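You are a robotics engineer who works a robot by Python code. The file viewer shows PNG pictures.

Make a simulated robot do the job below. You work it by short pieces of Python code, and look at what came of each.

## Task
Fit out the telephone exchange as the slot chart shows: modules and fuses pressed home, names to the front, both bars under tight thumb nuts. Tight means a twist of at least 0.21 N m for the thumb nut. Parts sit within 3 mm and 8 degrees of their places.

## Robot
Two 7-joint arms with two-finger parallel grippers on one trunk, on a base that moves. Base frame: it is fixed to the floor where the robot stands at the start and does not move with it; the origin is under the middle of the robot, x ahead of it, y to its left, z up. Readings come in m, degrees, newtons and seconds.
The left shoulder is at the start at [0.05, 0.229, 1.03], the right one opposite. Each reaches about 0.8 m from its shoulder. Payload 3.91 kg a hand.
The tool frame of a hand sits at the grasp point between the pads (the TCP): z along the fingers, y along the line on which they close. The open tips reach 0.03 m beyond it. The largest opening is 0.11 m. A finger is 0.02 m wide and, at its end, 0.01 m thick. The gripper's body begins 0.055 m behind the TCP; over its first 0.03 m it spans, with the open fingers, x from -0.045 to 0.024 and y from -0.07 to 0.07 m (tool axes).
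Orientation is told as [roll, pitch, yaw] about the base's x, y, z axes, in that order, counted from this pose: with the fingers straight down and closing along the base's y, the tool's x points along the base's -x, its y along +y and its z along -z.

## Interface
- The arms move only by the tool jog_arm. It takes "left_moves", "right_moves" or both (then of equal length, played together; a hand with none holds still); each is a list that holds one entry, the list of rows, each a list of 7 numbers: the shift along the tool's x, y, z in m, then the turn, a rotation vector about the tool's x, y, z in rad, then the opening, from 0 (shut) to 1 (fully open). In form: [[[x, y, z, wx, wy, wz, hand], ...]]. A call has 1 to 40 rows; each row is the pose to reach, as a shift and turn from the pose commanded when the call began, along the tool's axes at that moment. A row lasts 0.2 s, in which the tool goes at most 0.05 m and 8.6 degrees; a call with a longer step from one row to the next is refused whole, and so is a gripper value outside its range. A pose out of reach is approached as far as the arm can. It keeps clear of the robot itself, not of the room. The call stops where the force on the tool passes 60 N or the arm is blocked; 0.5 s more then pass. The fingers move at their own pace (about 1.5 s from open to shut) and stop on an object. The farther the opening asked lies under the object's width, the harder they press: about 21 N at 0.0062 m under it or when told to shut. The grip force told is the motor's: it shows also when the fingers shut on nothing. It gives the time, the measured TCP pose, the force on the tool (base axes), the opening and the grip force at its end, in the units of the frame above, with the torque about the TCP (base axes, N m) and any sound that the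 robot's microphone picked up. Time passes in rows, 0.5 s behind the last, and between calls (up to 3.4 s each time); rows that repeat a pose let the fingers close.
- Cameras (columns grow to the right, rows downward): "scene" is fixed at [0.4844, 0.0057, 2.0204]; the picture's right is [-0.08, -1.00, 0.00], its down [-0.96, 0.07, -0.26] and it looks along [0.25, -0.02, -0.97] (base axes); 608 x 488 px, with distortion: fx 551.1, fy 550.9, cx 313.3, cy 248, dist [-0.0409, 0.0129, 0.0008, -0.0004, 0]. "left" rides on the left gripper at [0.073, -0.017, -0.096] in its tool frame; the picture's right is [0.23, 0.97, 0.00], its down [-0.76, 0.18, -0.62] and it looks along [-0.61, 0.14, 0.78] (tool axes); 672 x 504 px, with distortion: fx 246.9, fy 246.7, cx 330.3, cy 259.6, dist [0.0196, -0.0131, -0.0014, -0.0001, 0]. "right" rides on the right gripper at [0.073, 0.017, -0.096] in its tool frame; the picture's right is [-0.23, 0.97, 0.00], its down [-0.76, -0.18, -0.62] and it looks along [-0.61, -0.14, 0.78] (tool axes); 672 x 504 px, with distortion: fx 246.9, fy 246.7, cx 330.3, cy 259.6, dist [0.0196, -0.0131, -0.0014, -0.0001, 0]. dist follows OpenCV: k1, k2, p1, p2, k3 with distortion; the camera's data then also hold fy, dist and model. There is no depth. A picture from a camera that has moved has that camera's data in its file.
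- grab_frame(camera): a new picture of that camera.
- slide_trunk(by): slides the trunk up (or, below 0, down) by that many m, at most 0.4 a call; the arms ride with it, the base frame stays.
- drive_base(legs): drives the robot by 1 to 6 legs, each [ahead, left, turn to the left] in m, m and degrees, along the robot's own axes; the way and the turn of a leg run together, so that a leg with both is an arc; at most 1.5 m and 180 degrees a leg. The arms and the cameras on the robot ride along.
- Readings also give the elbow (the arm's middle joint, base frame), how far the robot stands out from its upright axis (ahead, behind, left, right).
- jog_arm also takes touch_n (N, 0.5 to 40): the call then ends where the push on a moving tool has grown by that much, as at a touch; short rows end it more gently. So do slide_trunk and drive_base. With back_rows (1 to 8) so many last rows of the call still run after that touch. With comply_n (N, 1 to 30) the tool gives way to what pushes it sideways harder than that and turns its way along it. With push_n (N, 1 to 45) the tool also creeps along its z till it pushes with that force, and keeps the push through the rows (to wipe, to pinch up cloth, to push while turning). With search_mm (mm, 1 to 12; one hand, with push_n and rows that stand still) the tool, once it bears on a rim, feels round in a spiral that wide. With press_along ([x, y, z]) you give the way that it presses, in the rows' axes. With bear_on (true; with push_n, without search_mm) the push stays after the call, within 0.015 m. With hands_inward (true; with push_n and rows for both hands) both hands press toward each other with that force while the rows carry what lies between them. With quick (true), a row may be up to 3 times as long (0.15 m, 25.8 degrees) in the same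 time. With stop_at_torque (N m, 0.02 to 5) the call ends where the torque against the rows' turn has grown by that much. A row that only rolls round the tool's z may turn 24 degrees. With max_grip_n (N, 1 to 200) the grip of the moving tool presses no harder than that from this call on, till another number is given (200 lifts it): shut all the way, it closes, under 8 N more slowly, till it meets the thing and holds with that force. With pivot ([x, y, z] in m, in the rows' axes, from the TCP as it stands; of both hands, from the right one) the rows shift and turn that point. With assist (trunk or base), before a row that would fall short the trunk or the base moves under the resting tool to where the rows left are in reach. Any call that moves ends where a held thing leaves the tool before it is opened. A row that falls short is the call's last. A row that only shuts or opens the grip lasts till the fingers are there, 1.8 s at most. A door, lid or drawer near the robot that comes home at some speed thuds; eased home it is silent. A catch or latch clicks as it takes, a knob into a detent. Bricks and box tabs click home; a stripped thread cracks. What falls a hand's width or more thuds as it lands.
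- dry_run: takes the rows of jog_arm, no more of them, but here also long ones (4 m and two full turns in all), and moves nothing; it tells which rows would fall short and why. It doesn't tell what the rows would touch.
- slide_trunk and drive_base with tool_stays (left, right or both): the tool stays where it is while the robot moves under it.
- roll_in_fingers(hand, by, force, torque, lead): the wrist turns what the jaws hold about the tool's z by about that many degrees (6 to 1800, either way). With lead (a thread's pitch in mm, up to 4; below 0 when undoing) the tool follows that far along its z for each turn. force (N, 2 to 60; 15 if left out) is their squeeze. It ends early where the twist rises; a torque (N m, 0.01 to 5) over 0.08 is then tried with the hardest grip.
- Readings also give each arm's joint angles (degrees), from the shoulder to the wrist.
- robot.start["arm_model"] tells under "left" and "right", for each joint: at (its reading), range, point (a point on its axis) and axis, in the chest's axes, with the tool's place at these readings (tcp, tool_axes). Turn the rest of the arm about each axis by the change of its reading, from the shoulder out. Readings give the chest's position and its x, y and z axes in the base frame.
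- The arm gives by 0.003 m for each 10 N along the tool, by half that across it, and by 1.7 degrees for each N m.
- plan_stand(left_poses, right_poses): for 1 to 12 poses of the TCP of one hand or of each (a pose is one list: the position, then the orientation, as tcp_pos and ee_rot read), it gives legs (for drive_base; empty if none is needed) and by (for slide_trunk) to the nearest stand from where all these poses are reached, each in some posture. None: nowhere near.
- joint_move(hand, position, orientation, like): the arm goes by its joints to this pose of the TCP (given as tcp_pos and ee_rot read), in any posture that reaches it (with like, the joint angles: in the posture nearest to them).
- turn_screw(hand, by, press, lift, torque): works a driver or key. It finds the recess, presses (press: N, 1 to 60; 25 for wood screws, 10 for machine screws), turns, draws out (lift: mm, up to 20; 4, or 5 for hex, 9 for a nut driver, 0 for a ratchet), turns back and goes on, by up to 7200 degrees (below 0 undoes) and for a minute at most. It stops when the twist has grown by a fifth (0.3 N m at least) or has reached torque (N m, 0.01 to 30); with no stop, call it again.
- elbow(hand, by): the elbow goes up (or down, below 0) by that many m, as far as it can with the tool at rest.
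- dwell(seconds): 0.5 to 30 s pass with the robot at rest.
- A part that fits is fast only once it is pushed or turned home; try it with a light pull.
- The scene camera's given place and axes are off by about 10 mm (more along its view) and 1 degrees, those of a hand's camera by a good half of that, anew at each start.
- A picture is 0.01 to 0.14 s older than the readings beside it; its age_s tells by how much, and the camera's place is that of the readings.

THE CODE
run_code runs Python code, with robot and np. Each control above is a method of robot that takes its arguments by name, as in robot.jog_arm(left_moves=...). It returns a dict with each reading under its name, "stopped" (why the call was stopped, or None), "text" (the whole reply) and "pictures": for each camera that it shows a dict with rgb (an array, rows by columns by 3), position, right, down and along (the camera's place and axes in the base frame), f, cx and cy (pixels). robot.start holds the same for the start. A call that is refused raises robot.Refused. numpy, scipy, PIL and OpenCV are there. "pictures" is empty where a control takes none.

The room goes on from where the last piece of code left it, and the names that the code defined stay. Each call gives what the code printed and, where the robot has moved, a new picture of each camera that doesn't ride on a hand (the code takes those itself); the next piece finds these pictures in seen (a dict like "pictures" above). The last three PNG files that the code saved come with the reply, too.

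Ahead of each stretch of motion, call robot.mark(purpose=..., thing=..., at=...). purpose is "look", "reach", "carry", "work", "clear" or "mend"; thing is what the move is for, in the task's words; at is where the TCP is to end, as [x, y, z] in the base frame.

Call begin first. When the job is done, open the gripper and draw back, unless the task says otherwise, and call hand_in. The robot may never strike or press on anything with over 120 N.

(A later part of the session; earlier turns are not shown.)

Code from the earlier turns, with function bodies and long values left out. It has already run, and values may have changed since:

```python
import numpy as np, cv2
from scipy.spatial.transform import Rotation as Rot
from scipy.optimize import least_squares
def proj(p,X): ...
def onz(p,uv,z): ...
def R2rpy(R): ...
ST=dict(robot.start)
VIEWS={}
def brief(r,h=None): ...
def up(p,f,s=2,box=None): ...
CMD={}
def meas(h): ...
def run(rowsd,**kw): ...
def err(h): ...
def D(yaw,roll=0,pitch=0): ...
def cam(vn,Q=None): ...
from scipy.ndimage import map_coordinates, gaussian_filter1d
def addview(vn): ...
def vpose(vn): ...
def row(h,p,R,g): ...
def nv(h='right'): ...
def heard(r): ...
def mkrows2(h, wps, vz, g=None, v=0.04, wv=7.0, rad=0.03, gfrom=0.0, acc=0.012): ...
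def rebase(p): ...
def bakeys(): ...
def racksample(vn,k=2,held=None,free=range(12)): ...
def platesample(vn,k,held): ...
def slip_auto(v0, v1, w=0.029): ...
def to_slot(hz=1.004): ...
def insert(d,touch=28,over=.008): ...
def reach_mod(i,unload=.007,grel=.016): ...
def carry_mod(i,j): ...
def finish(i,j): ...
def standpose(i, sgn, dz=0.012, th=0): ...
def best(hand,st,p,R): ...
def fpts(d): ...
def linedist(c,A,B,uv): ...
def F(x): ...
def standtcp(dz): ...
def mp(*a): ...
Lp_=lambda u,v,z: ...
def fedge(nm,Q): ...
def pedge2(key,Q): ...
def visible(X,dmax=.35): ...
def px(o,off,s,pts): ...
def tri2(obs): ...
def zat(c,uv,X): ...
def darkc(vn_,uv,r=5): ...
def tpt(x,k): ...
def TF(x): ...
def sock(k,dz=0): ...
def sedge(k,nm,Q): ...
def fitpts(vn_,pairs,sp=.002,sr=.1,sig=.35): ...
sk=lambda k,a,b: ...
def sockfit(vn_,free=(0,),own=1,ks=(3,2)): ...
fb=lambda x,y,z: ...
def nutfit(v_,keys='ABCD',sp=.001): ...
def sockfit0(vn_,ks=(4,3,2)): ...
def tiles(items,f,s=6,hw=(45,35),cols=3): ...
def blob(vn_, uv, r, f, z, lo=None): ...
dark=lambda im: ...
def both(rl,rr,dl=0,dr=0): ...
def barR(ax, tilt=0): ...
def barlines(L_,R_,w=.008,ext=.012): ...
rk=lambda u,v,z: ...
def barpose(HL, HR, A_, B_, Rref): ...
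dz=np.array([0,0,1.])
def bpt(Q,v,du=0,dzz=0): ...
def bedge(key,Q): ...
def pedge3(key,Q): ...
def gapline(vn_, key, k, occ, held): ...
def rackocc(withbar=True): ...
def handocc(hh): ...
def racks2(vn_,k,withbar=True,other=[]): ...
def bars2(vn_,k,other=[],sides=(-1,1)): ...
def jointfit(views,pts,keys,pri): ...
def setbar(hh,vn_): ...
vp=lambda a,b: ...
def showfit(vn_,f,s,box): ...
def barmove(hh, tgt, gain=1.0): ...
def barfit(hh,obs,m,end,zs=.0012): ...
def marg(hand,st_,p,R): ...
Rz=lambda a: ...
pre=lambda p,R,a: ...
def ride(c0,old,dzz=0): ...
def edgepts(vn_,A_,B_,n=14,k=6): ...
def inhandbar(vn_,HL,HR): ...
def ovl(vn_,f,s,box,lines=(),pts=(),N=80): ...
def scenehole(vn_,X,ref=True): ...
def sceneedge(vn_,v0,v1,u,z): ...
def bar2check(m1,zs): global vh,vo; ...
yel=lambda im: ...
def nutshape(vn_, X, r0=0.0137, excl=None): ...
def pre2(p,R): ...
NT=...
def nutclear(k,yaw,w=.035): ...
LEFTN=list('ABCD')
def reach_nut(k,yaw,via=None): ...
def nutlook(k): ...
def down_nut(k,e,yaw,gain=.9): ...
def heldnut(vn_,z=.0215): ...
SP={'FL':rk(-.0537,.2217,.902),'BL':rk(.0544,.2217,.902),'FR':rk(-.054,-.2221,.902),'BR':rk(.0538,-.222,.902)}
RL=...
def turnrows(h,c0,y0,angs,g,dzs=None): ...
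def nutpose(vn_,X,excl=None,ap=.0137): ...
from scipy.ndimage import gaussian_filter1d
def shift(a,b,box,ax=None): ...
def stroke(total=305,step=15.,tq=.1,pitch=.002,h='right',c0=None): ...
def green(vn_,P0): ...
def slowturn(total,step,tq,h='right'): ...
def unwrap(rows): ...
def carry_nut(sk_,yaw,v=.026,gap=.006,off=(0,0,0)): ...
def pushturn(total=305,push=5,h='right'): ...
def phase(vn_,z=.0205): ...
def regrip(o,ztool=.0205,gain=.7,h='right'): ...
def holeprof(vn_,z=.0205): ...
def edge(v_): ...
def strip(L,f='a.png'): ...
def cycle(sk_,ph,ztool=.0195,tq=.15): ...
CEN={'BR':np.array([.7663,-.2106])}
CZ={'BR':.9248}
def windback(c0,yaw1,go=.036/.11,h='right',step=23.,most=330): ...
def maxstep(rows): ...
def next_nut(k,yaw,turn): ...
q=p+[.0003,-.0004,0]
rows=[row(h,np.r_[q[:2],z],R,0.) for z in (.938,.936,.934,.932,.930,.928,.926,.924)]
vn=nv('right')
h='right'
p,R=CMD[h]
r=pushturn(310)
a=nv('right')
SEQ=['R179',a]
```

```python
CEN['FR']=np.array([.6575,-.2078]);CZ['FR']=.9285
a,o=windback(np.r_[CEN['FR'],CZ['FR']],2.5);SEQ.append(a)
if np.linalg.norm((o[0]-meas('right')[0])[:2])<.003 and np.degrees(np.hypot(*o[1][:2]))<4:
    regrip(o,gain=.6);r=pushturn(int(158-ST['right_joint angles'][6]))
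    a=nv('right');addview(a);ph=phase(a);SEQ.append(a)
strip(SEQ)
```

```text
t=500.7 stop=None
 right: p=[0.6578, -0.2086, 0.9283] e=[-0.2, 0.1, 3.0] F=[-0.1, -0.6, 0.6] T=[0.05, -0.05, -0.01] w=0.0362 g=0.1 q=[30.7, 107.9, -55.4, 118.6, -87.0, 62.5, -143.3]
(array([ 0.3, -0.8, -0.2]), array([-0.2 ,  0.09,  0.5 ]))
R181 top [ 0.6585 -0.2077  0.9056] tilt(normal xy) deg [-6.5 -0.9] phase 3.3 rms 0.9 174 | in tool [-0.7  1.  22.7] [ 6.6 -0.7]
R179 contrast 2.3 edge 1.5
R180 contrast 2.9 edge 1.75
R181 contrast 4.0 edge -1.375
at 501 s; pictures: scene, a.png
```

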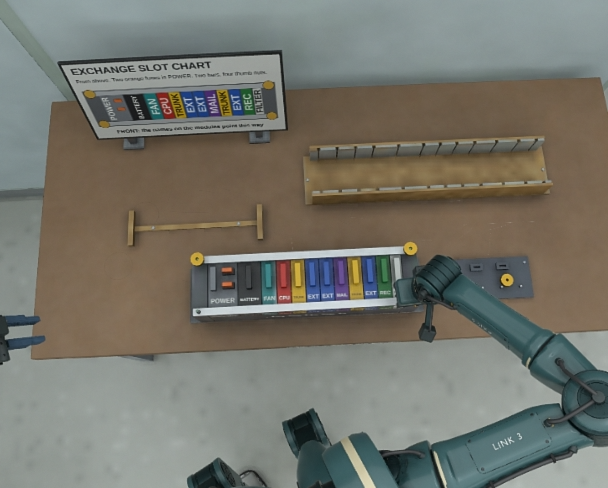

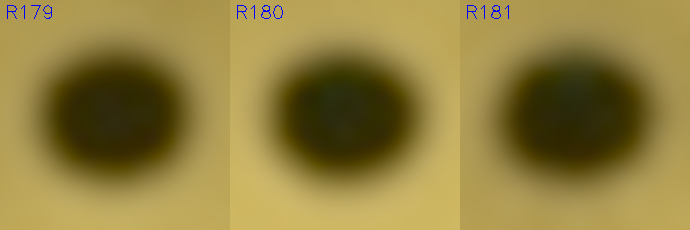

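```python
def nutpose2(vn_,X,ap=.0137,skip=62):
    # level 12-gon of known size; leaves out the arc where the nut's side shows; uses the hole's centre too
    c=cam(vn_);g=yel(c['rgb'].astype(float));o=blob(vn_,proj(c,X)[0],.008,lambda im:-yel(im),X[2]);X=o[0];C=np.array(c['position']);a0=np.arctan2(*(C-X)[1::-1])
    rr=np.arange(.0095,.0185,.00005);Q=[]
    for a in np.radians(np.arange(0,360,2.)):
        if abs((a-a0+np.pi)%(2*np.pi)-np.pi)<np.radians(skip): continue
        q=proj(c,X+np.c_[rr*np.cos(a),rr*np.sin(a),0*rr]);s=map_coordinates(g,[q[:,1],q[:,0]],order=3);i=np.argmax(-np.gradient(gaussian_filter1d(s,6)))
        if i<20 or i>len(rr)-20: continue
        lo,hi=s[min(i+28,len(s)-1)],s[max(i-28,0)]
        if hi-lo<30: continue
        j0=max(i-28,0);Q.append(q[j0+np.argmax(s[j0:]<(lo+hi)/2)])
    Dd=np.array([onz(c,q,X[2]) for q in Q])-C
    def F(x):
        P0=X+x[:3]*1e-3;d=(C+Dd*((P0[2]-C[2])/Dd[:,2])[:,None]-P0)*1e3
        a=(np.arctan2(d[:,1],d[:,0])-x[3]+np.pi/12)%(np.pi/6)-np.pi/12;return np.hypot(d[:,0],d[:,1])*np.cos(a)-ap*1e3
    so=min((least_squares(F,[0,0,0,ph_],loss='soft_l1',f_scale=.08) for ph_ in(0,.13,.26,.39)),key=lambda s:s.cost);P0=X+so.x[:3]*1e-3;t,R=vpose(vn_)
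    print(vn_,'top',np.round(P0,4),'phase',round(np.degrees(so.x[3])%30,1),'rms',round(np.sqrt(np.mean(so.fun**2)),2),len(Q),'| in tool',np.round(R.T@(P0-t)*1e3,1));return P0,dz,np.degrees(so.x[3])%30
for v_ in ('R142','R165','R169','R171','R173','R181'):
    t,R=vpose(v_);o=nutpose2(v_,t+R@[0,0,.0205])
tiles([('R180',SP['FR']),('R181',SP['FR'])],'t.png',s=10,hw=(45,35),cols=2)
```

```text
R142 top [0.7753 0.2337 0.9064] phase 1.1 rms 0.07 118 | in tool [-0.4 -0.1 22.6]
R165 top [ 0.7662 -0.2112  0.9058] phase 19.9 rms 0.07 118 | in tool [-1.7 -0.9 21.3]
R169 top [ 0.7674 -0.21    0.9053] phase 29.9 rms 0.17 118 | in tool [-2.  -1.1 19.3]
R171 top [ 0.7672 -0.2112  0.9035] phase 16.8 rms 0.08 118 | in tool [-1.1 -0.7 20.7]
R173 top [ 0.7652 -0.2099  0.9049] phase 24.1 rms 0.09 118 | in tool [ 0.1 -1.  19.9]
R181 top [ 0.6591 -0.2076  0.9059] phase 3.5 rms 0.09 118 | in tool [-1.4  1.  22.4]
R180 (280, 185, 370, 255)
R181 (283, 187, 373, 257)
at 501 s; pictures: t.png
```

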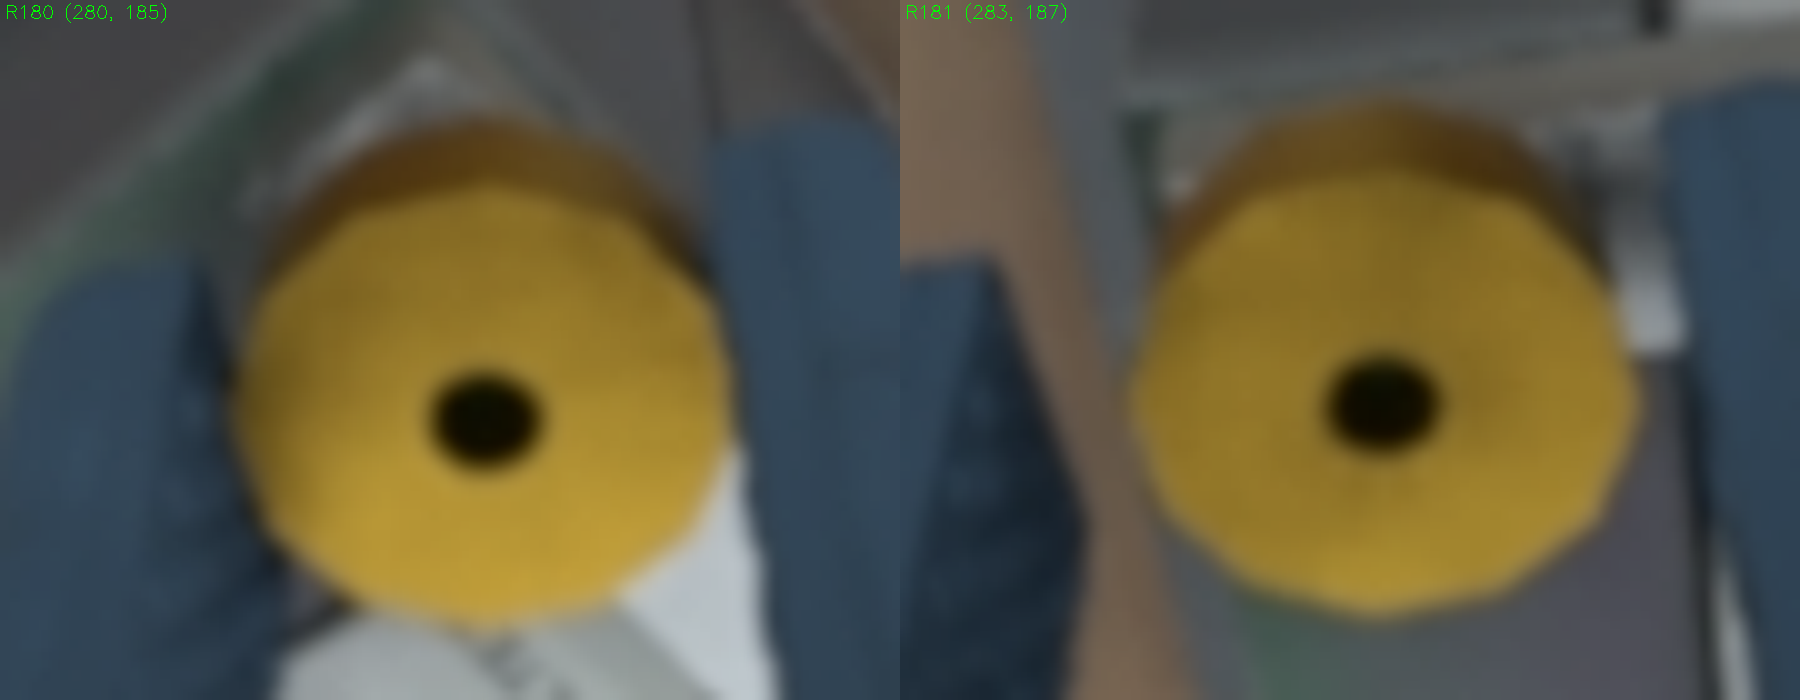

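```python
nutpose1=nutpose;nutpose=nutpose2
def phase(vn_,z=.0205):
    t,R=vpose(vn_);X=t+R@[0,0,z];c=cam(vn_);g=yel(c['rgb'].astype(float));o=blob(vn_,proj(c,X)[0],.008,lambda im:-yel(im),X[2]);yw=np.arctan2(R[1,0],R[0,0])
    s=nutshape(vn_,o[0],excl=lambda a_:np.cos(a_-yw)>-.6);print(vn_,'hole px',np.round(o[2],1),'phase',s[2],'rms',s[3]);return s[2]
for v_ in ('R164','R168','R170','R172','R180'): phase(v_)
regrip(o,gain=.5);r=pushturn(int(158-ST['right_joint angles'][6]))
a=nv('right');addview(a);ph=phase(a);SEQ.append(a)
strip(SEQ)
```

```text
R164 hole px [328.3 227.8] phase 20.7 rms 0.09
R168 hole px [327.9 229.4] phase 2.1 rms 0.11
R170 hole px [327.8 229.3] phase 16.3 rms 0.08
R172 hole px [328.4 229. ] phase 25.0 rms 0.08
R180 hole px [328.1 226.5] phase 2.3 rms 0.07
t=501.4 stop=None
 right: p=[0.6586, -0.2077, 0.9275] e=[0.0, 0.0, 5.8] F=[0.5, 0.0, 0.0] T=[0.03, -0.03, -0.02] w=0.0263 g=21.5 q=[30.6, 107.5, -55.2, 118.5, -87.2, 62.6, -145.9]
(array([ 0.44, -0.56, -0.07]), array([0.  , 0.  , 0.34]))
t=505.1 stop=None
 right: p=[0.6584, -0.2076, 0.9258] e=[0.1, -0.1, 62.6] F=[-3.2, 3.6, 2.9] T=[0.06, 0.02, 0.02] w=0.0253 g=21.1 q=[21.3, 109.6, -49.0, 118.4, -84.9, 58.6, 157.0]
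R182 hole px [327.9 228.2] phase 9.8 rms 0.07
R179 contrast 2.3 edge 1.5
R180 contrast 2.9 edge 1.75
R181 contrast 4.0 edge -1.375
R182 contrast 32.6 edge -0.75
at 505 s; pictures: scene, a.png
```

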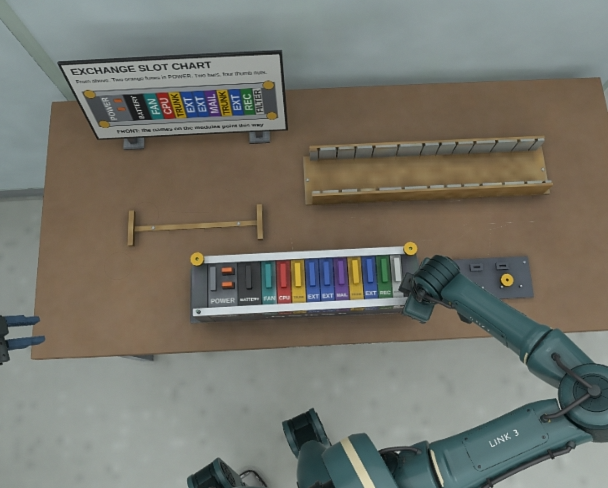

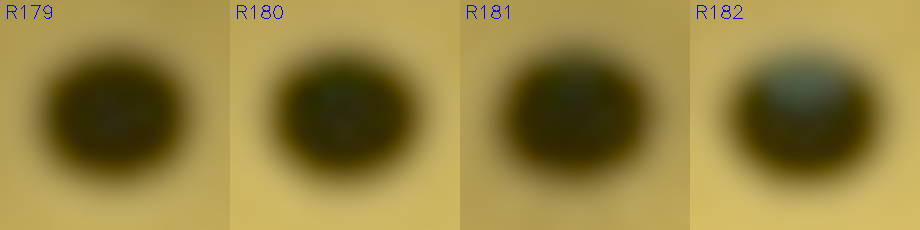

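```python
CEN['FR']=np.array([.658,-.2076]);CZ['FR']=.9265
for i in range(2):
    r,ph=cycle('FR',ph,ztool=.0205)
    if r['stopped'] or 'heard' in r: break
strip(SEQ)
```

```text
t=509.7 stop=None
 right: p=[0.6595, -0.2095, 0.9272] e=[-0.1, 0.0, 12.1] F=[-0.1, 0.1, 0.6] T=[-0.03, 0.03, 0.0] w=0.0364 g=0.1 q=[26.1, 108.5, -52.1, 118.4, -86.1, 60.9, -152.4]
(array([ 1.5, -1.9,  0.7]), array([-0.1 , -0.02,  0.3 ]))
R183 top [ 0.6598 -0.209   0.9065] phase 10.4 rms 0.1 118 | in tool [-0.4  0.5 20.7]
t=510.3 stop=None
 right: p=[0.6578, -0.2089, 0.927] e=[0.0, 0.2, 12.6] F=[-0.2, -0.3, 0.2] T=[-0.03, -0.02, 0.01] w=0.0255 g=20.3 q=[26.1, 108.4, -52.0, 118.5, -86.2, 61.0, -152.7]
(array([-0.3 , -1.71,  0.61]), array([-0.04,  0.2 ,  0.23]))
t=513.9 stop=None
 right: p=[0.6584, -0.2074, 0.9268] e=[0.2, 0.1, 62.4] F=[-0.6, 3.8, -0.1] T=[-0.07, 0.0, 0.01] w=0.0254 g=21.1 q=[20.8, 109.5, -48.8, 118.5, -85.2, 58.3, 157.4]
(array([ 0.3 , -0.21,  1.1 ]), array([0.  , 0.22, 0.03]))
R184 hole px [327.8 227.1] phase 28.5 rms 0.08
elbow [0.4461, -0.3588, 1.2752]
t=517.6 stop=None
 right: p=[0.6591, -0.2086, 0.9267] e=[-0.2, 0.0, 0.9] F=[0.2, 0.7, 0.3] T=[-0.02, 0.04, 0.0] w=0.0361 g=0.1 q=[27.3, 107.9, -53.3, 118.4, -87.0, 61.1, -141.0]
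(array([ 1.1 , -1.  ,  1.01]), array([-0.2, -0. ,  0.4]))
R185 top [ 0.6593 -0.2086  0.9056] phase 26.2 rms 0.09 118 | in tool [-0.2  0.  21.1]
t=518.3 stop=None
 right: p=[0.6587, -0.2101, 0.9255] e=[-0.1, -0.1, -1.6] F=[0.3, 1.2, -0.8] T=[0.06, -0.01, 0.02] w=0.0272 g=21.0 q=[27.2, 107.8, -53.4, 118.4, -87.1, 60.9, -138.3]
(array([ 0.61, -2.67,  0.1 ]), array([-0.1, -0.1,  0.2]))
t=522.2 stop=None
 right: p=[0.6588, -0.2078, 0.9245] e=[0.1, 0.2, 62.0] F=[-1.2, 2.1, 0.9] T=[0.07, 0.01, 0.01] w=0.0267 g=20.7 q=[20.0, 109.4, -48.4, 118.4, -85.4, 58.1, 158.0]
(array([ 0.71, -0.37, -0.24]), array([-0.13,  0.18, -0.2 ]))
R186 hole px [327.9 227.6] phase 0.7 rms 0.09
elbow [0.4499, -0.3571, 1.2748]
R179 contrast 2.3 edge 1.5
R180 contrast 2.9 edge 1.75
R181 contrast 4.0 edge -1.375
R182 contrast 32.6 edge -0.75
R183 contrast 31.8 edge -0.75
R184 contrast 42.2 edge -0.125
R185 contrast 39.5 edge -0.125
R186 contrast 73.0 edge 0.75
at 522 s; pictures: scene, a.png
```

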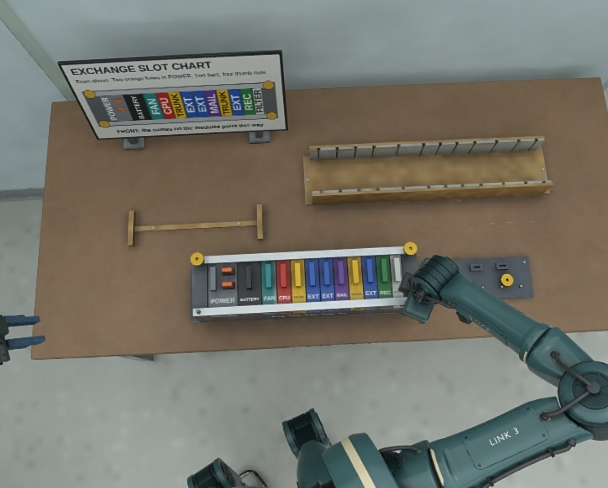

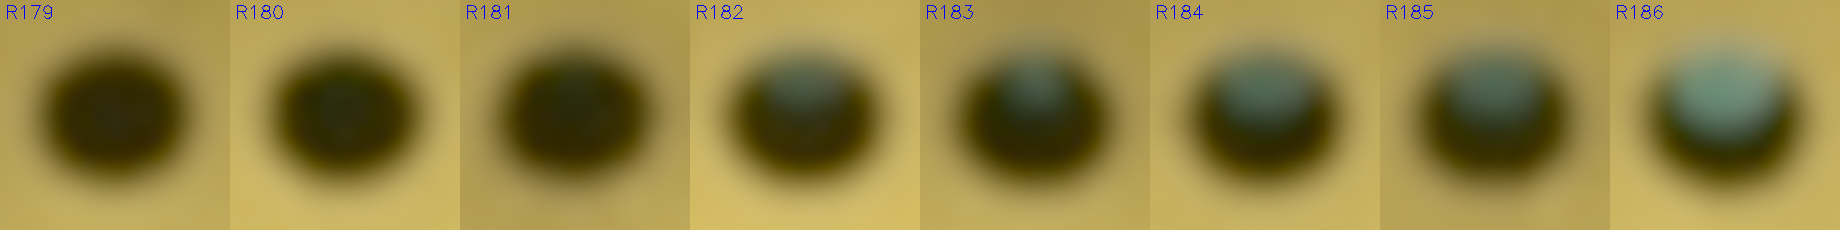

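```python
r,ph=cycle('FR',ph,ztool=.0203,tq=.17)
strip(SEQ)
```

```text
t=526.0 stop=None
 right: p=[0.6593, -0.2088, 0.9249] e=[-0.4, -0.2, 3.0] F=[0.9, -0.7, -0.4] T=[0.0, -0.02, 0.0] w=0.036 g=0.1 q=[26.2, 107.9, -52.5, 118.4, -87.4, 60.6, -142.6]
(array([ 1.3, -1.2,  0.2]), array([-0.39, -0.22,  0.3 ]))
R187 top [ 0.6592 -0.2091  0.9035] phase 28.3 rms 0.13 118 | in tool [ 0.2 -0.2 21.4]
t=526.7 stop=None
 right: p=[0.6577, -0.209, 0.924] e=[-0.2, -0.1, 0.6] F=[-1.4, 2.6, 0.7] T=[0.05, 0.02, 0.03] w=0.0264 g=21.3 q=[26.1, 108.0, -52.8, 118.5, -87.2, 60.2, -140.2]
(array([-0.2 , -1.45, -0.16]), array([-0.2 , -0.1 ,  0.26]))
t=530.6 stop=stopped in row 16 (right hand): the torque grew by the amount asked; the commanded pose is now the measured one
 right: p=[0.6562, -0.2078, 0.9225] e=[0.3, 0.2, 88.4] F=[-0.8, -0.3, 0.0] T=[0.03, -0.03, -0.15] w=0.0253 g=20.9 q=[21.4, 109.2, -49.3, 118.5, -85.6, 58.7, 131.6]
(array([0., 0., 0.]), array([0., 0., 0.]))
R188 hole px [327.9 229.1] phase 4.5 rms 0.13
elbow [0.4481, -0.356, 1.2687]
R181 contrast 4.0 edge -1.375
R182 contrast 32.6 edge -0.75
R183 contrast 31.8 edge -0.75
R184 contrast 42.2 edge -0.125
R185 contrast 39.5 edge -0.125
R186 contrast 73.0 edge 0.75
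R187 contrast 49.8 edge 0.625
R188 contrast 78.0 edge 1.5
at 531 s; pictures: scene, a.png
```

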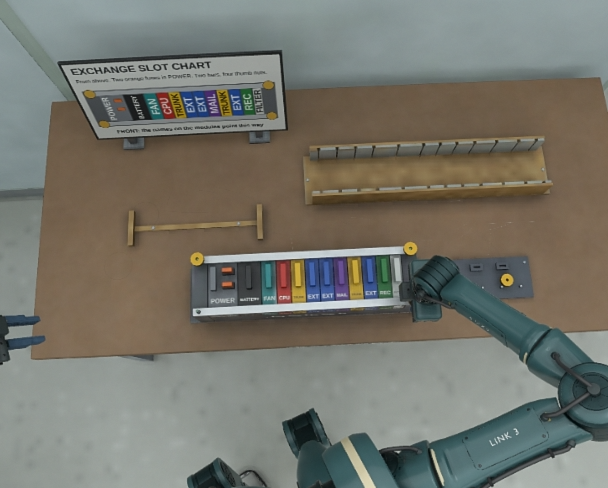

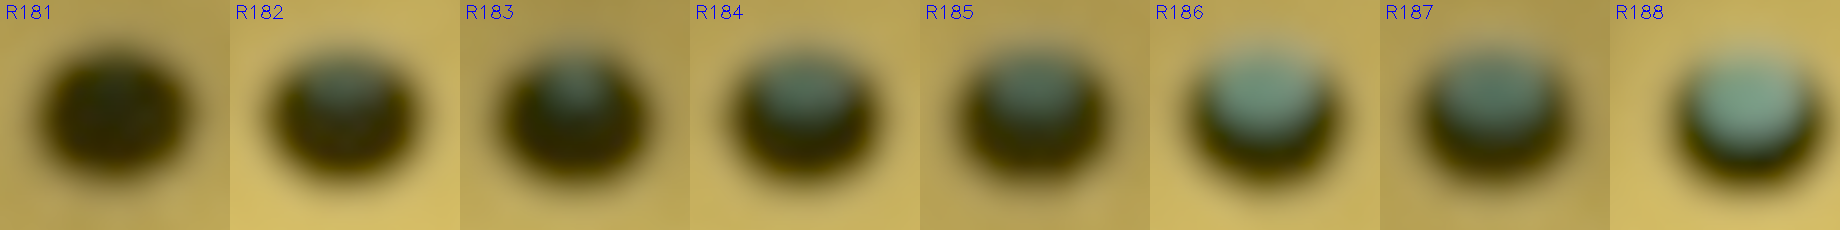

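```python
a,o=windback(np.array([.6575,-.2081,.924]),ph+2,most=120);SEQ.append(a)
assert np.linalg.norm((o[0]-meas('right')[0])[:2])<.0025
r=run({'right':[[0,0,0,0,0,0,0.]]});brief(r,'right')
r=slowturn(56,5.6,.37)
a=nv('right');addview(a);ph=phase(a);SEQ.append(a);strip(SEQ)
```

```text
t=532.7 stop=None
 right: p=[0.6577, -0.2078, 0.9233] e=[0.1, -0.2, -173.1] F=[0.2, 0.4, 0.4] T=[-0.01, 0.0, -0.03] w=0.0362 g=0.1 q=[22.6, 109.0, -50.0, 118.4, -85.7, 59.3, 33.0]
(array([ 0.2,  0.3, -0.7]), array([-0.12,  0.19,  0.4 ]))
R189 top [ 0.6548 -0.2071  0.9006] phase 6.6 rms 0.08 118 | in tool [-2.7 -1.  22.7]
Traceback (most recent call last):
  File "code180", line 2, in <module>
    assert np.linalg.norm((o[0]-meas('right')[0])[:2])<.0025
           ^^^^^^^^^^^^^^^^^^^^^^^^^^^^^^^^^^^^^^^^^^^^^^^^^
AssertionError
at 533 s; pictures: scene
```

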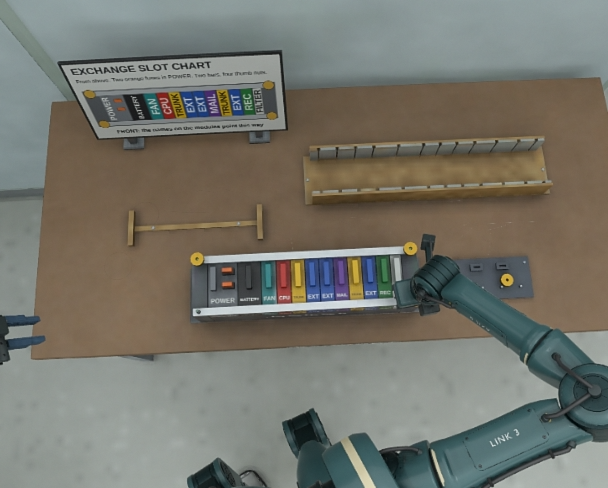

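```python
t,R=vpose('R189');c=cam('R189')
for z in (.9025,.9035):
    ob=blob('R189',proj(c,np.r_[t[:2],z])[0],.008,lambda im:-yel(im),z);print(z,np.round(R.T@(ob[0]-t)*1e3,1),ob[2])
nutpose1('R189',np.r_[t[:2],.9035])
tiles([('R173',SP['BR']),('R189',SP['FR'])],'t.png',s=10,hw=(45,35),cols=2)
```

```text
0.9025 [-1.3 -0.6 20.8] [328.1287 229.2638]
0.9035 [-0.7 -0.5 19.8] [328.1273 229.2632]
R189 top [ 0.6551 -0.2072  0.9007] tilt(normal xy) deg [ 1.2 -0.1] phase 6.3 rms 0.47 180 | in tool [-2.4 -1.  22.6] [1.  0.4]
R173 (283, 189, 373, 259)
R189 (285, 190, 375, 260)
at 533 s; pictures: t.png
```

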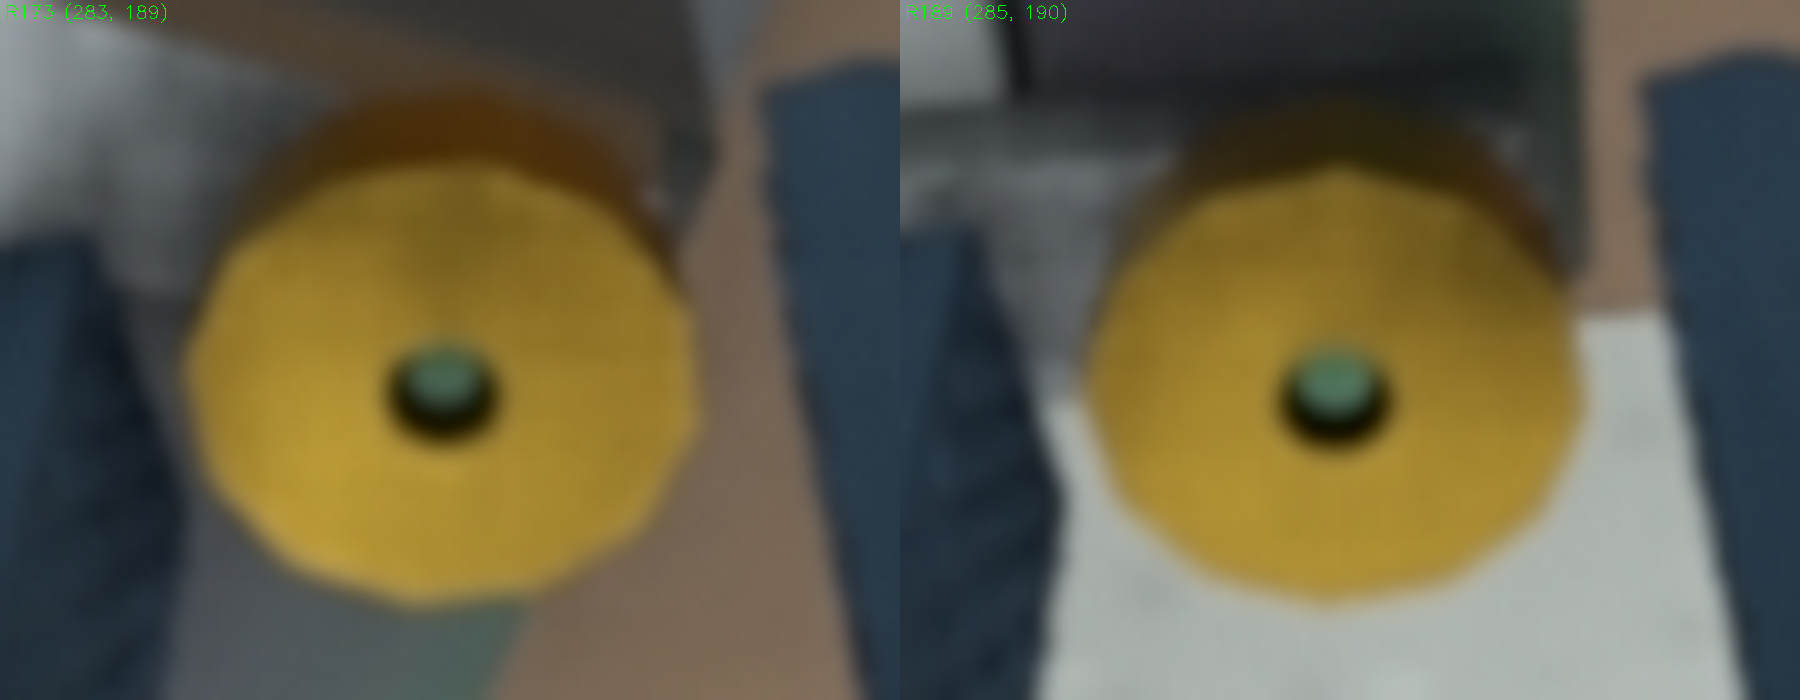

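```python
r=run({'right':[[0,0,0,0,0,0,0.]]});brief(r,'right')
r=slowturn(56,5.6,.37)
a=nv('right');addview(a);ph=phase(a);SEQ.append(a);strip(SEQ)
```

```text
t=533.2 stop=None
 right: p=[0.6576, -0.2075, 0.9234] e=[0.0, -0.1, -173.1] F=[0.1, 0.9, 0.8] T=[0.03, -0.01, 0.02] w=0.0264 g=21.1 q=[22.6, 109.0, -50.0, 118.4, -85.6, 59.2, 32.9]
t=536.4 stop=None
 right: p=[0.6575, -0.2083, 0.9233] e=[0.0, 0.2, 131.2] F=[-0.9, -0.7, -0.1] T=[-0.05, 0.01, 0.27] w=0.0251 g=20.8 q=[22.3, 109.6, -49.7, 118.6, -85.4, 58.9, 88.6]
R190 hole px [328.5 229.2] phase 19.0 rms 0.1
R183 contrast 31.8 edge -0.75
R184 contrast 42.2 edge -0.125
R185 contrast 39.5 edge -0.125
R186 contrast 73.0 edge 0.75
R187 contrast 49.8 edge 0.625
R188 contrast 78.0 edge 1.5
R189 contrast 92.3 edge 1.5
R190 contrast 96.3 edge 2.0
at 536 s; pictures: scene, a.png
```

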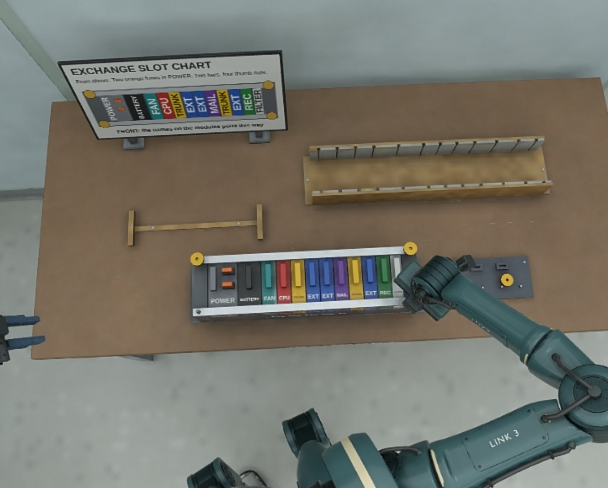

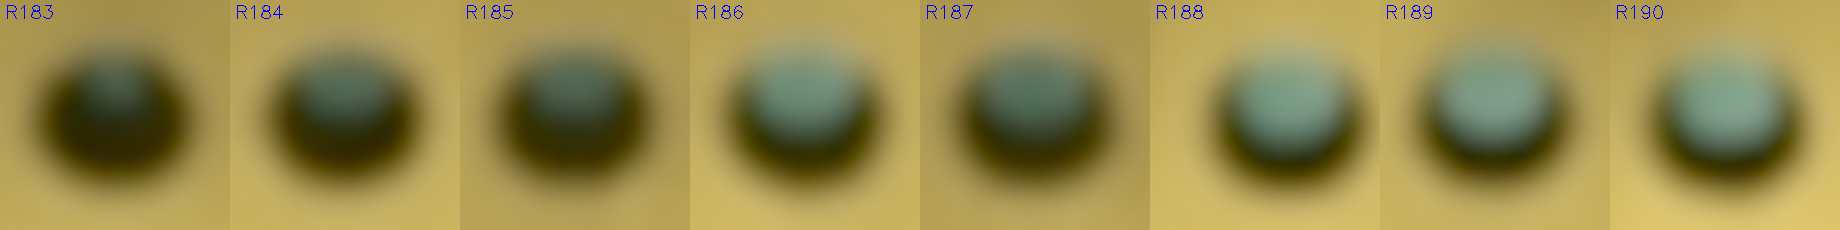

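```python
r=slowturn(14,4.67,.2)
a=nv('right');addview(a);ph=phase(a);print([(y,nutclear('C',y)) for y in (-26,4,-206)])
```

```text
t=537.3 stop=None
 right: p=[0.658, -0.2097, 0.924] e=[0.1, 0.1, 117.4] F=[-2.0, -0.6, 0.1] T=[-0.03, 0.04, 0.26] w=0.0251 g=20.3 q=[21.9, 109.7, -49.5, 118.5, -85.1, 58.6, 102.2]
R191 hole px [328.2 229.1] phase 4.2 rms 0.12
[(-26, (1000, np.float64(5.8))), (4, (1000, np.float64(4.0))), (-206, (1000, np.float64(5.8)))]
at 537 s; pictures: scene
```

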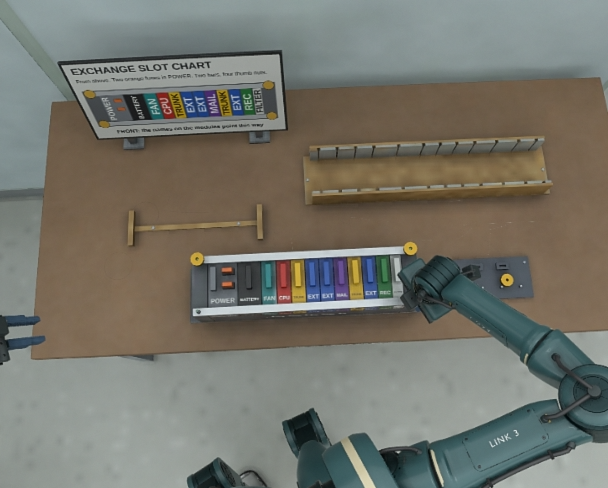

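```python
y0=R2rpy(CMD['right'][1])[2];print(y0,err('right'))
vn,e=next_nut('C',154.,(154.-y0)%360);o=nutpose(vn,NT['C'])
up(VIEWS[vn],'r.png',4,(200,110,460,320))
```

```text
116.49000000000001 (array([ 0.5, -1.6,  0. ]), array([-0.13,  0.04,  0.91]))
15 (np.float64(0.04028455500057123), np.float64(4.925813200000007)) every row is in reach
t=541.0 stop=None
 right: p=[0.7064, -0.4415, 0.8392] e=[-0.2, -0.4, 154.2] F=[0.4, 0.3, -1.3] T=[-0.01, 0.0, 0.01] w=0.0353 g=0.0 q=[28.7, 96.0, -72.4, 64.8, -62.3, 54.7, 10.8]
(array([ 2.5, -0.1,  0.4]), array([0.35, 0.27, 0.2 ]))
R192 nut top in tool [-3.38  0.58 39.32] hole 5.98 seen-model [-0.98  1.09  0.  ]
R192 top [ 0.703  -0.4403  0.8   ] phase 2.2 rms 0.12 118 | in tool [-3.3  0.5 39.2]
at 541 s; pictures: scene, r.png
```

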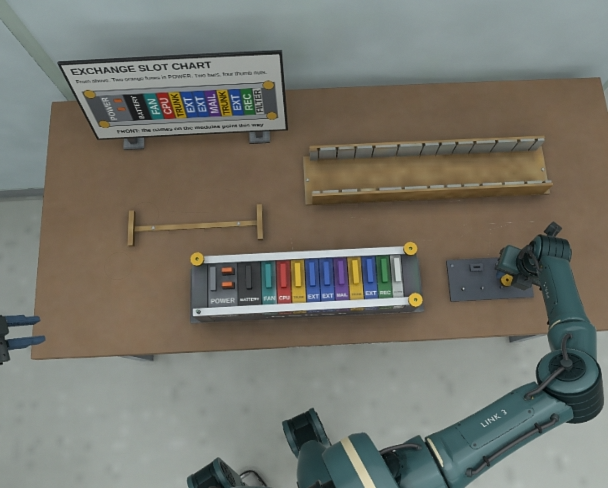

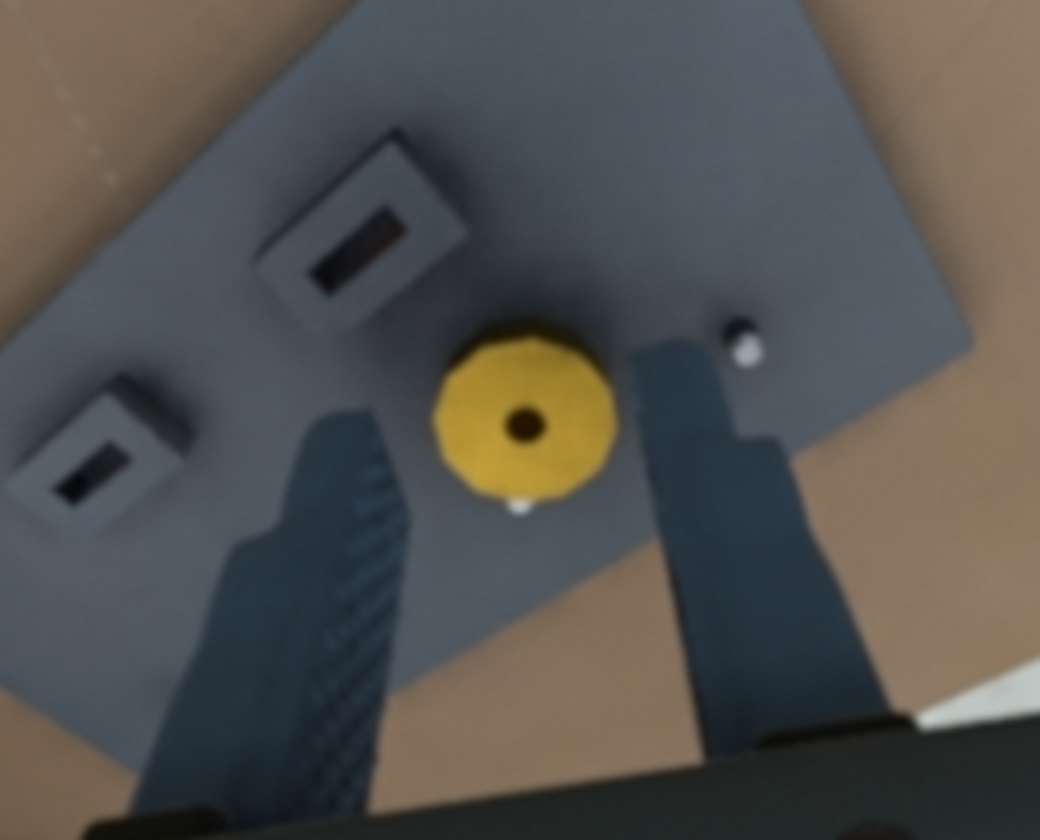

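```python
h='right'
vn,e=down_nut('C',e,152.5,gain=.85);o=nutpose(vn,NT['C']);t,R=vpose(vn);d=R.T@(o[0]-t);print(d)
if abs(d[0]+.0003)<.0009 and abs(d[1])<.0018 and d[2]<.022:
    r=run({h:[[0,0,0,0,0,0,0.]]});brief(r,h);heard(r);vn=nv('right');addview(vn);e=heldnut(vn,.021)
tiles([(vn,NT['C'])],'t.png',s=8,hw=(55,45),cols=1)
```

```text
t=542.1 stop=None
 right: p=[0.7056, -0.4412, 0.8209] e=[0.0, -0.3, 152.9] F=[-0.1, 0.3, -0.3] T=[-0.03, -0.02, -0.01] w=0.0353 g=0.0 q=[27.8, 94.2, -73.4, 63.5, -61.5, 52.7, 11.6]
(array([ 4.48, -0.14,  0.1 ]), array([0.14, 0.27, 0.4 ]))
R193 nut top in tool [-0.87  0.68 21.  ] hole 6.09 seen-model [0.52 0.04 0.  ]
R193 top [ 0.7044 -0.4412  0.7998] phase 2.2 rms 0.11 118 | in tool [-1.   0.5 21.1]
[-0.001   0.0005  0.0211]
t=542.7 stop=None
 right: p=[0.7056, -0.4413, 0.8211] e=[0.0, -0.2, 152.9] F=[0.4, -0.1, 0.0] T=[-0.04, 0.0, -0.01] w=0.027 g=20.8 q=[27.8, 94.2, -73.4, 63.5, -61.6, 52.7, 11.6]
   left_mean force [0.09, -0.32, 0.13]
   right_mean force [0.11, -0.04, 0.38]
R194 hole in tool [-0.77 -0.27 21.  ] outline [-0.69 -0.28 21.  ] 27.32 phase -1.2 (np.float64(0.1), 50)
R194 (275, 183, 385, 273)
at 543 s; pictures: scene, t.png
```

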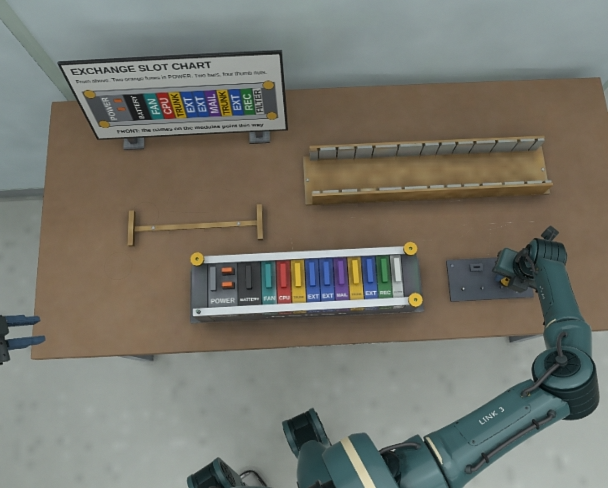

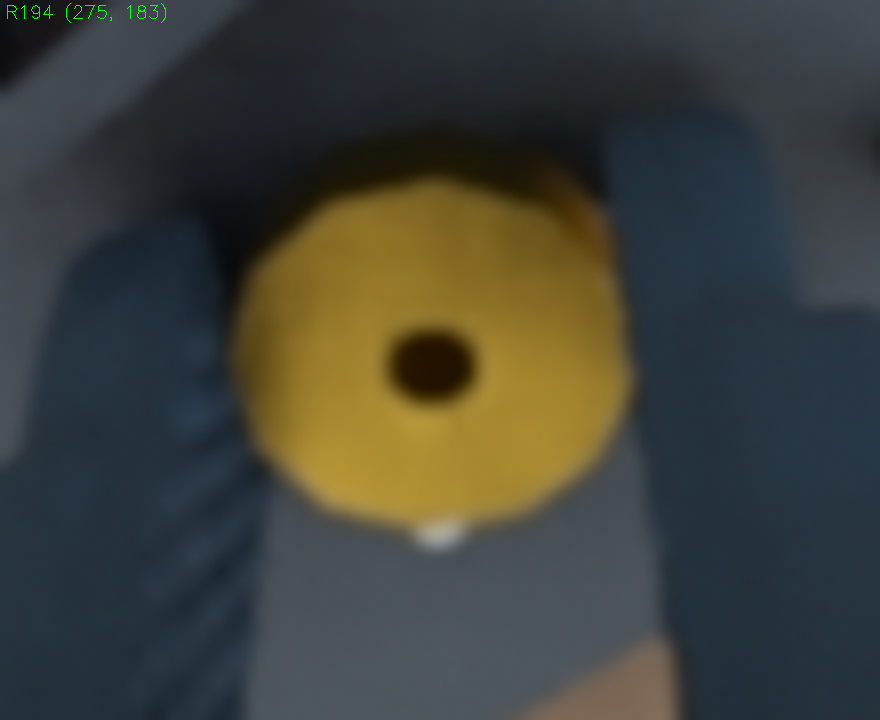

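```python
h='right';p,R=CMD[h];CMD[h]=(p+[.0025,-.0003,0],Rot.from_rotvec(np.radians([.05,.15,.35])).as_matrix()@R);LEFTN.remove('C')
NB=np.array([-.0005,-.0003,.032]);yaw=5.;R=D(yaw);hov=SP['FL']+dz*.006-R@NB;p0,R0=CMD[h];y0=R2rpy(R0)[2];turn=(yaw-y0)%360
robot.mark(purpose='carry',thing='thumb nut',at=(SP['FL']-R@NB-dz*.003).tolist())
a_=np.r_[p0[0],p0[1]+.02,.975];b_=np.r_[hov[:2],.975]
wps=[(p0+dz*.025,R0),(a_,D(y0+turn*.15)),((a_+b_)/2,D(y0+turn*.575)),(b_,R),(hov,R)]
for v in (.026,.028,.03):
    rows=unwrap(mkrows2(h,wps,lambda p,u:1,v=v,wv=7.6,rad=[.01,.07,.02,.028],acc=.005))
    if len(rows)<=40: break
print(v,len(rows),maxstep(rows));tx=robot.dry_run(right_moves=[rows])['text'];print(tx)
assert tx.startswith('every row') and maxstep(rows)[1]<8.55
r=run({h:rows});brief(r,h);heard(r);print(err(h))
vn=nv('right');addview(vn);e=heldnut(vn,.021)
ovl(vn,'r.png',4,(180,100,480,380),lines=RL,pts=[SP['FL'],SP['BL']])
```

```text
0.026 38 (np.float64(0.026170484640442526), np.float64(7.82130630406897))
every row is in reach
t=550.6 stop=None
 right: p=[0.664, 0.2352, 0.9411] e=[0.0, -0.4, 5.1] F=[0.3, 0.1, -0.6] T=[0.01, -0.01, 0.0] w=0.027 g=21.0 q=[72.1, 24.2, -75.2, 92.9, -106.3, 97.8, -95.2]
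(array([-1.89,  0.27,  1.1 ]), array([ 0.04, -0.4 ,  0.1 ]))
R195 hole in tool [-0.78 -0.24 21.01] outline [-0.17  0.07 21.  ] 28.37 phase -0.9 (np.float64(0.3), 52)
at 551 s; pictures: scene, r.png
```

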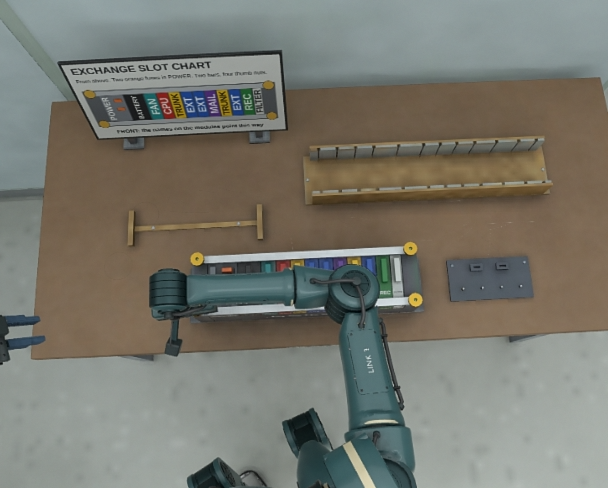

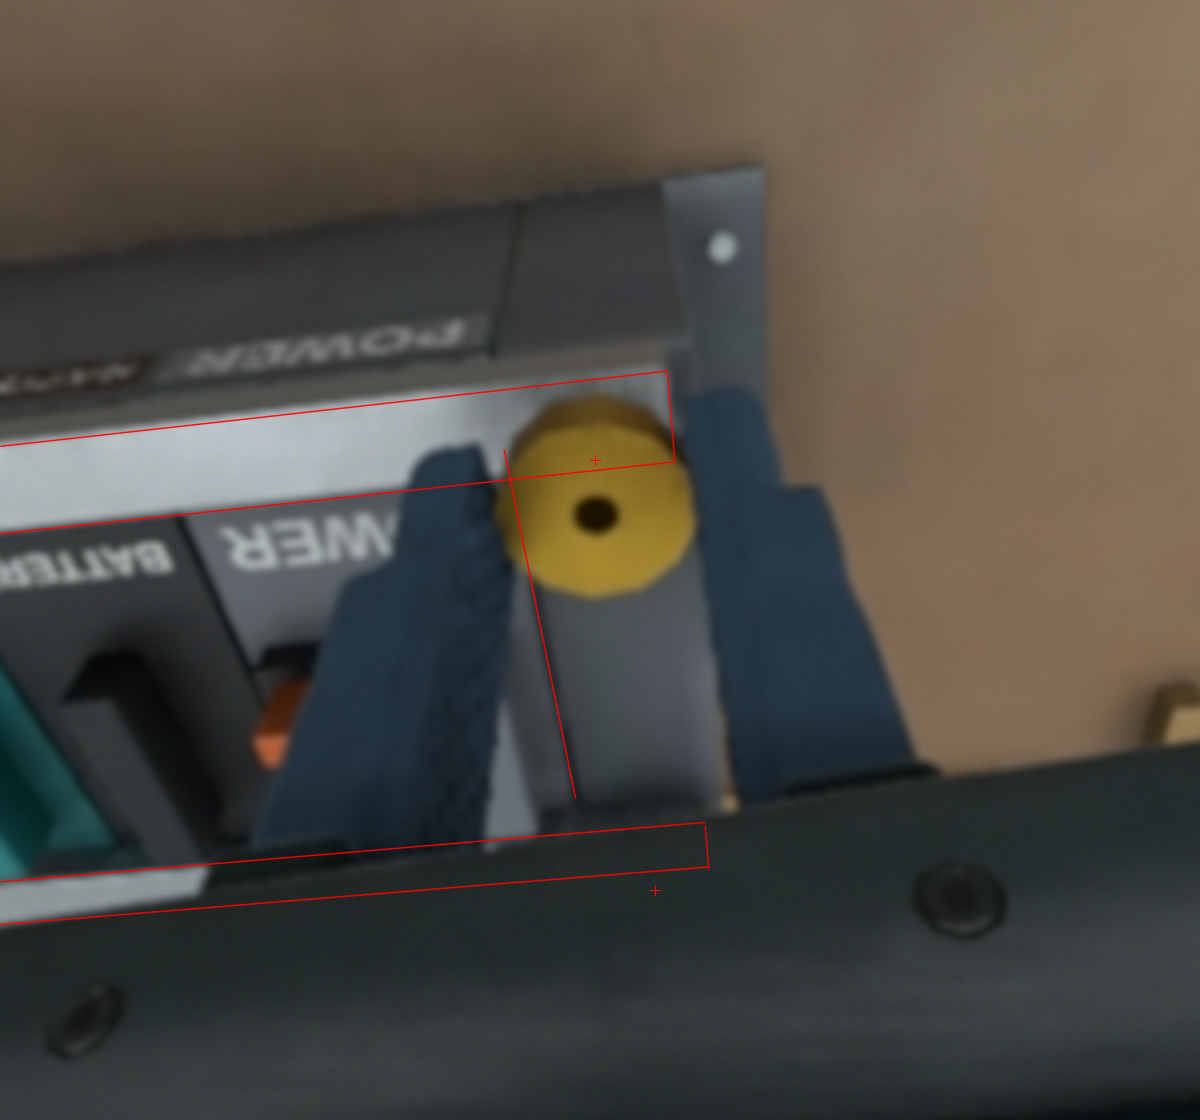

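```python
h='right';p,R=CMD[h];q=p+[.0011,-.0002,0]
rows=[row(h,np.r_[q[:2],z],R,0.) for z in (.938,.936,.934,.932,.930,.928,.926,.924)]
r=run({h:rows},touch_n=4);brief(r,h);heard(r);print(err(h))
vn=nv('right');addview(vn);e=heldnut(vn,.021)
ovl(vn,'r.png',6,(240,150,420,290),lines=RL,pts=[SP['FL']])
```

```text
t=552.1 stop=stopped in row 5 (right hand): the force on the tool changed by as much as was asked; the commanded pose now lies on the row's line, as far along as the tool got
 right: p=[0.6668, 0.2354, 0.9388] e=[0.0, -0.3, 5.0] F=[0.4, -0.3, 0.4] T=[-0.05, 0.0, 0.02] w=0.027 g=21.3 q=[71.9, 24.0, -75.4, 92.1, -106.6, 97.3, -95.7]
(array([0., 0., 0.]), array([0., 0., 0.]))
R196 hole in tool [-0.79 -0.26 21.  ] outline [-0.2  -0.07 21.  ] 28.27 phase -0.8 (np.float64(0.23), 52)
at 552 s; pictures: scene, r.png
```

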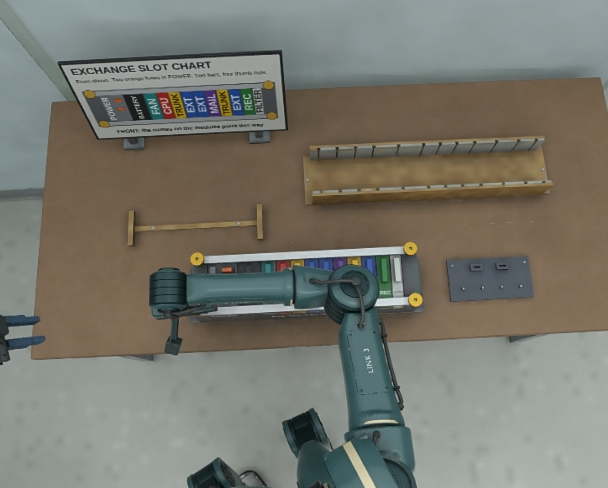

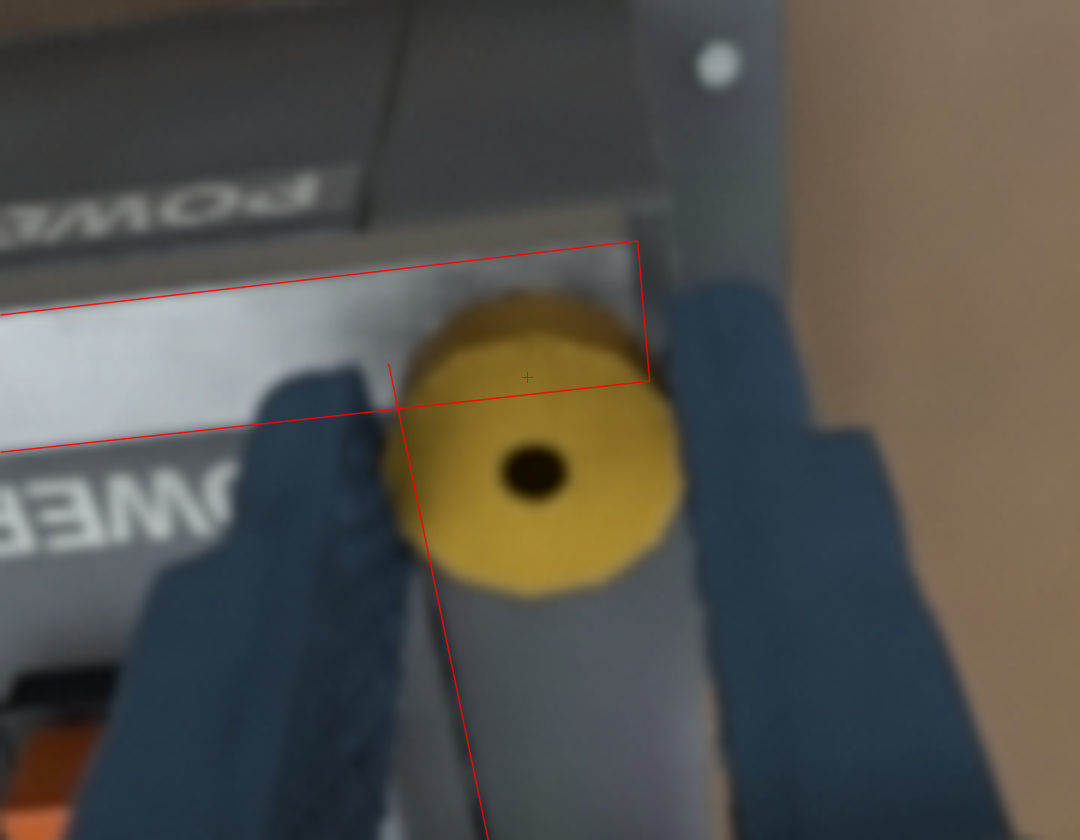

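```python
h='right';p,R=CMD[h]
r=run({h:[row(h,p+[-.0011,-.0008,0],D(5),0.)]});brief(r,h)
r=run({h:[[0,0,0,0,0,0,0.]]*3},push_n=5,search_mm=2.5);brief(r,h);heard(r)
vn=nv('right');addview(vn);e=heldnut(vn,.021)
ovl(vn,'r.png',6,(240,150,420,290),lines=RL,pts=[SP['FL']])
```

```text
t=552.5 stop=None
 right: p=[0.6657, 0.2353, 0.937] e=[0.0, 0.3, 5.0] F=[0.6, 0.1, -0.7] T=[-0.01, -0.01, -0.01] w=0.027 g=20.8 q=[71.8, 24.2, -75.3, 92.2, -106.2, 97.4, -95.8]
t=558.4 stop=stopped in row 3 (right hand): it sank and bears again, or is held from two sides; the commanded pose is now the measured one
 right: p=[0.6658, 0.2364, 0.93] e=[-0.3, 0.2, 5.3] F=[0.9, -3.0, 1.0] T=[-0.03, 0.01, -0.03] w=0.027 g=21.4 q=[71.5, 23.9, -76.1, 91.7, -106.7, 96.7, -96.2]
   left_mean force [-0.02, 0.09, 0.0]
   right_mean force [-0.66, 0.63, 3.74]
   the right tool went since the first touch [0.0, 0.0002, -0.0004]
R197 hole in tool [-0.65 -0.29 21.  ] outline [-0.24 -0.29 21.  ] 28.0 phase -0.2 (np.float64(0.19), 52)
at 558 s; pictures: scene, r.png
```

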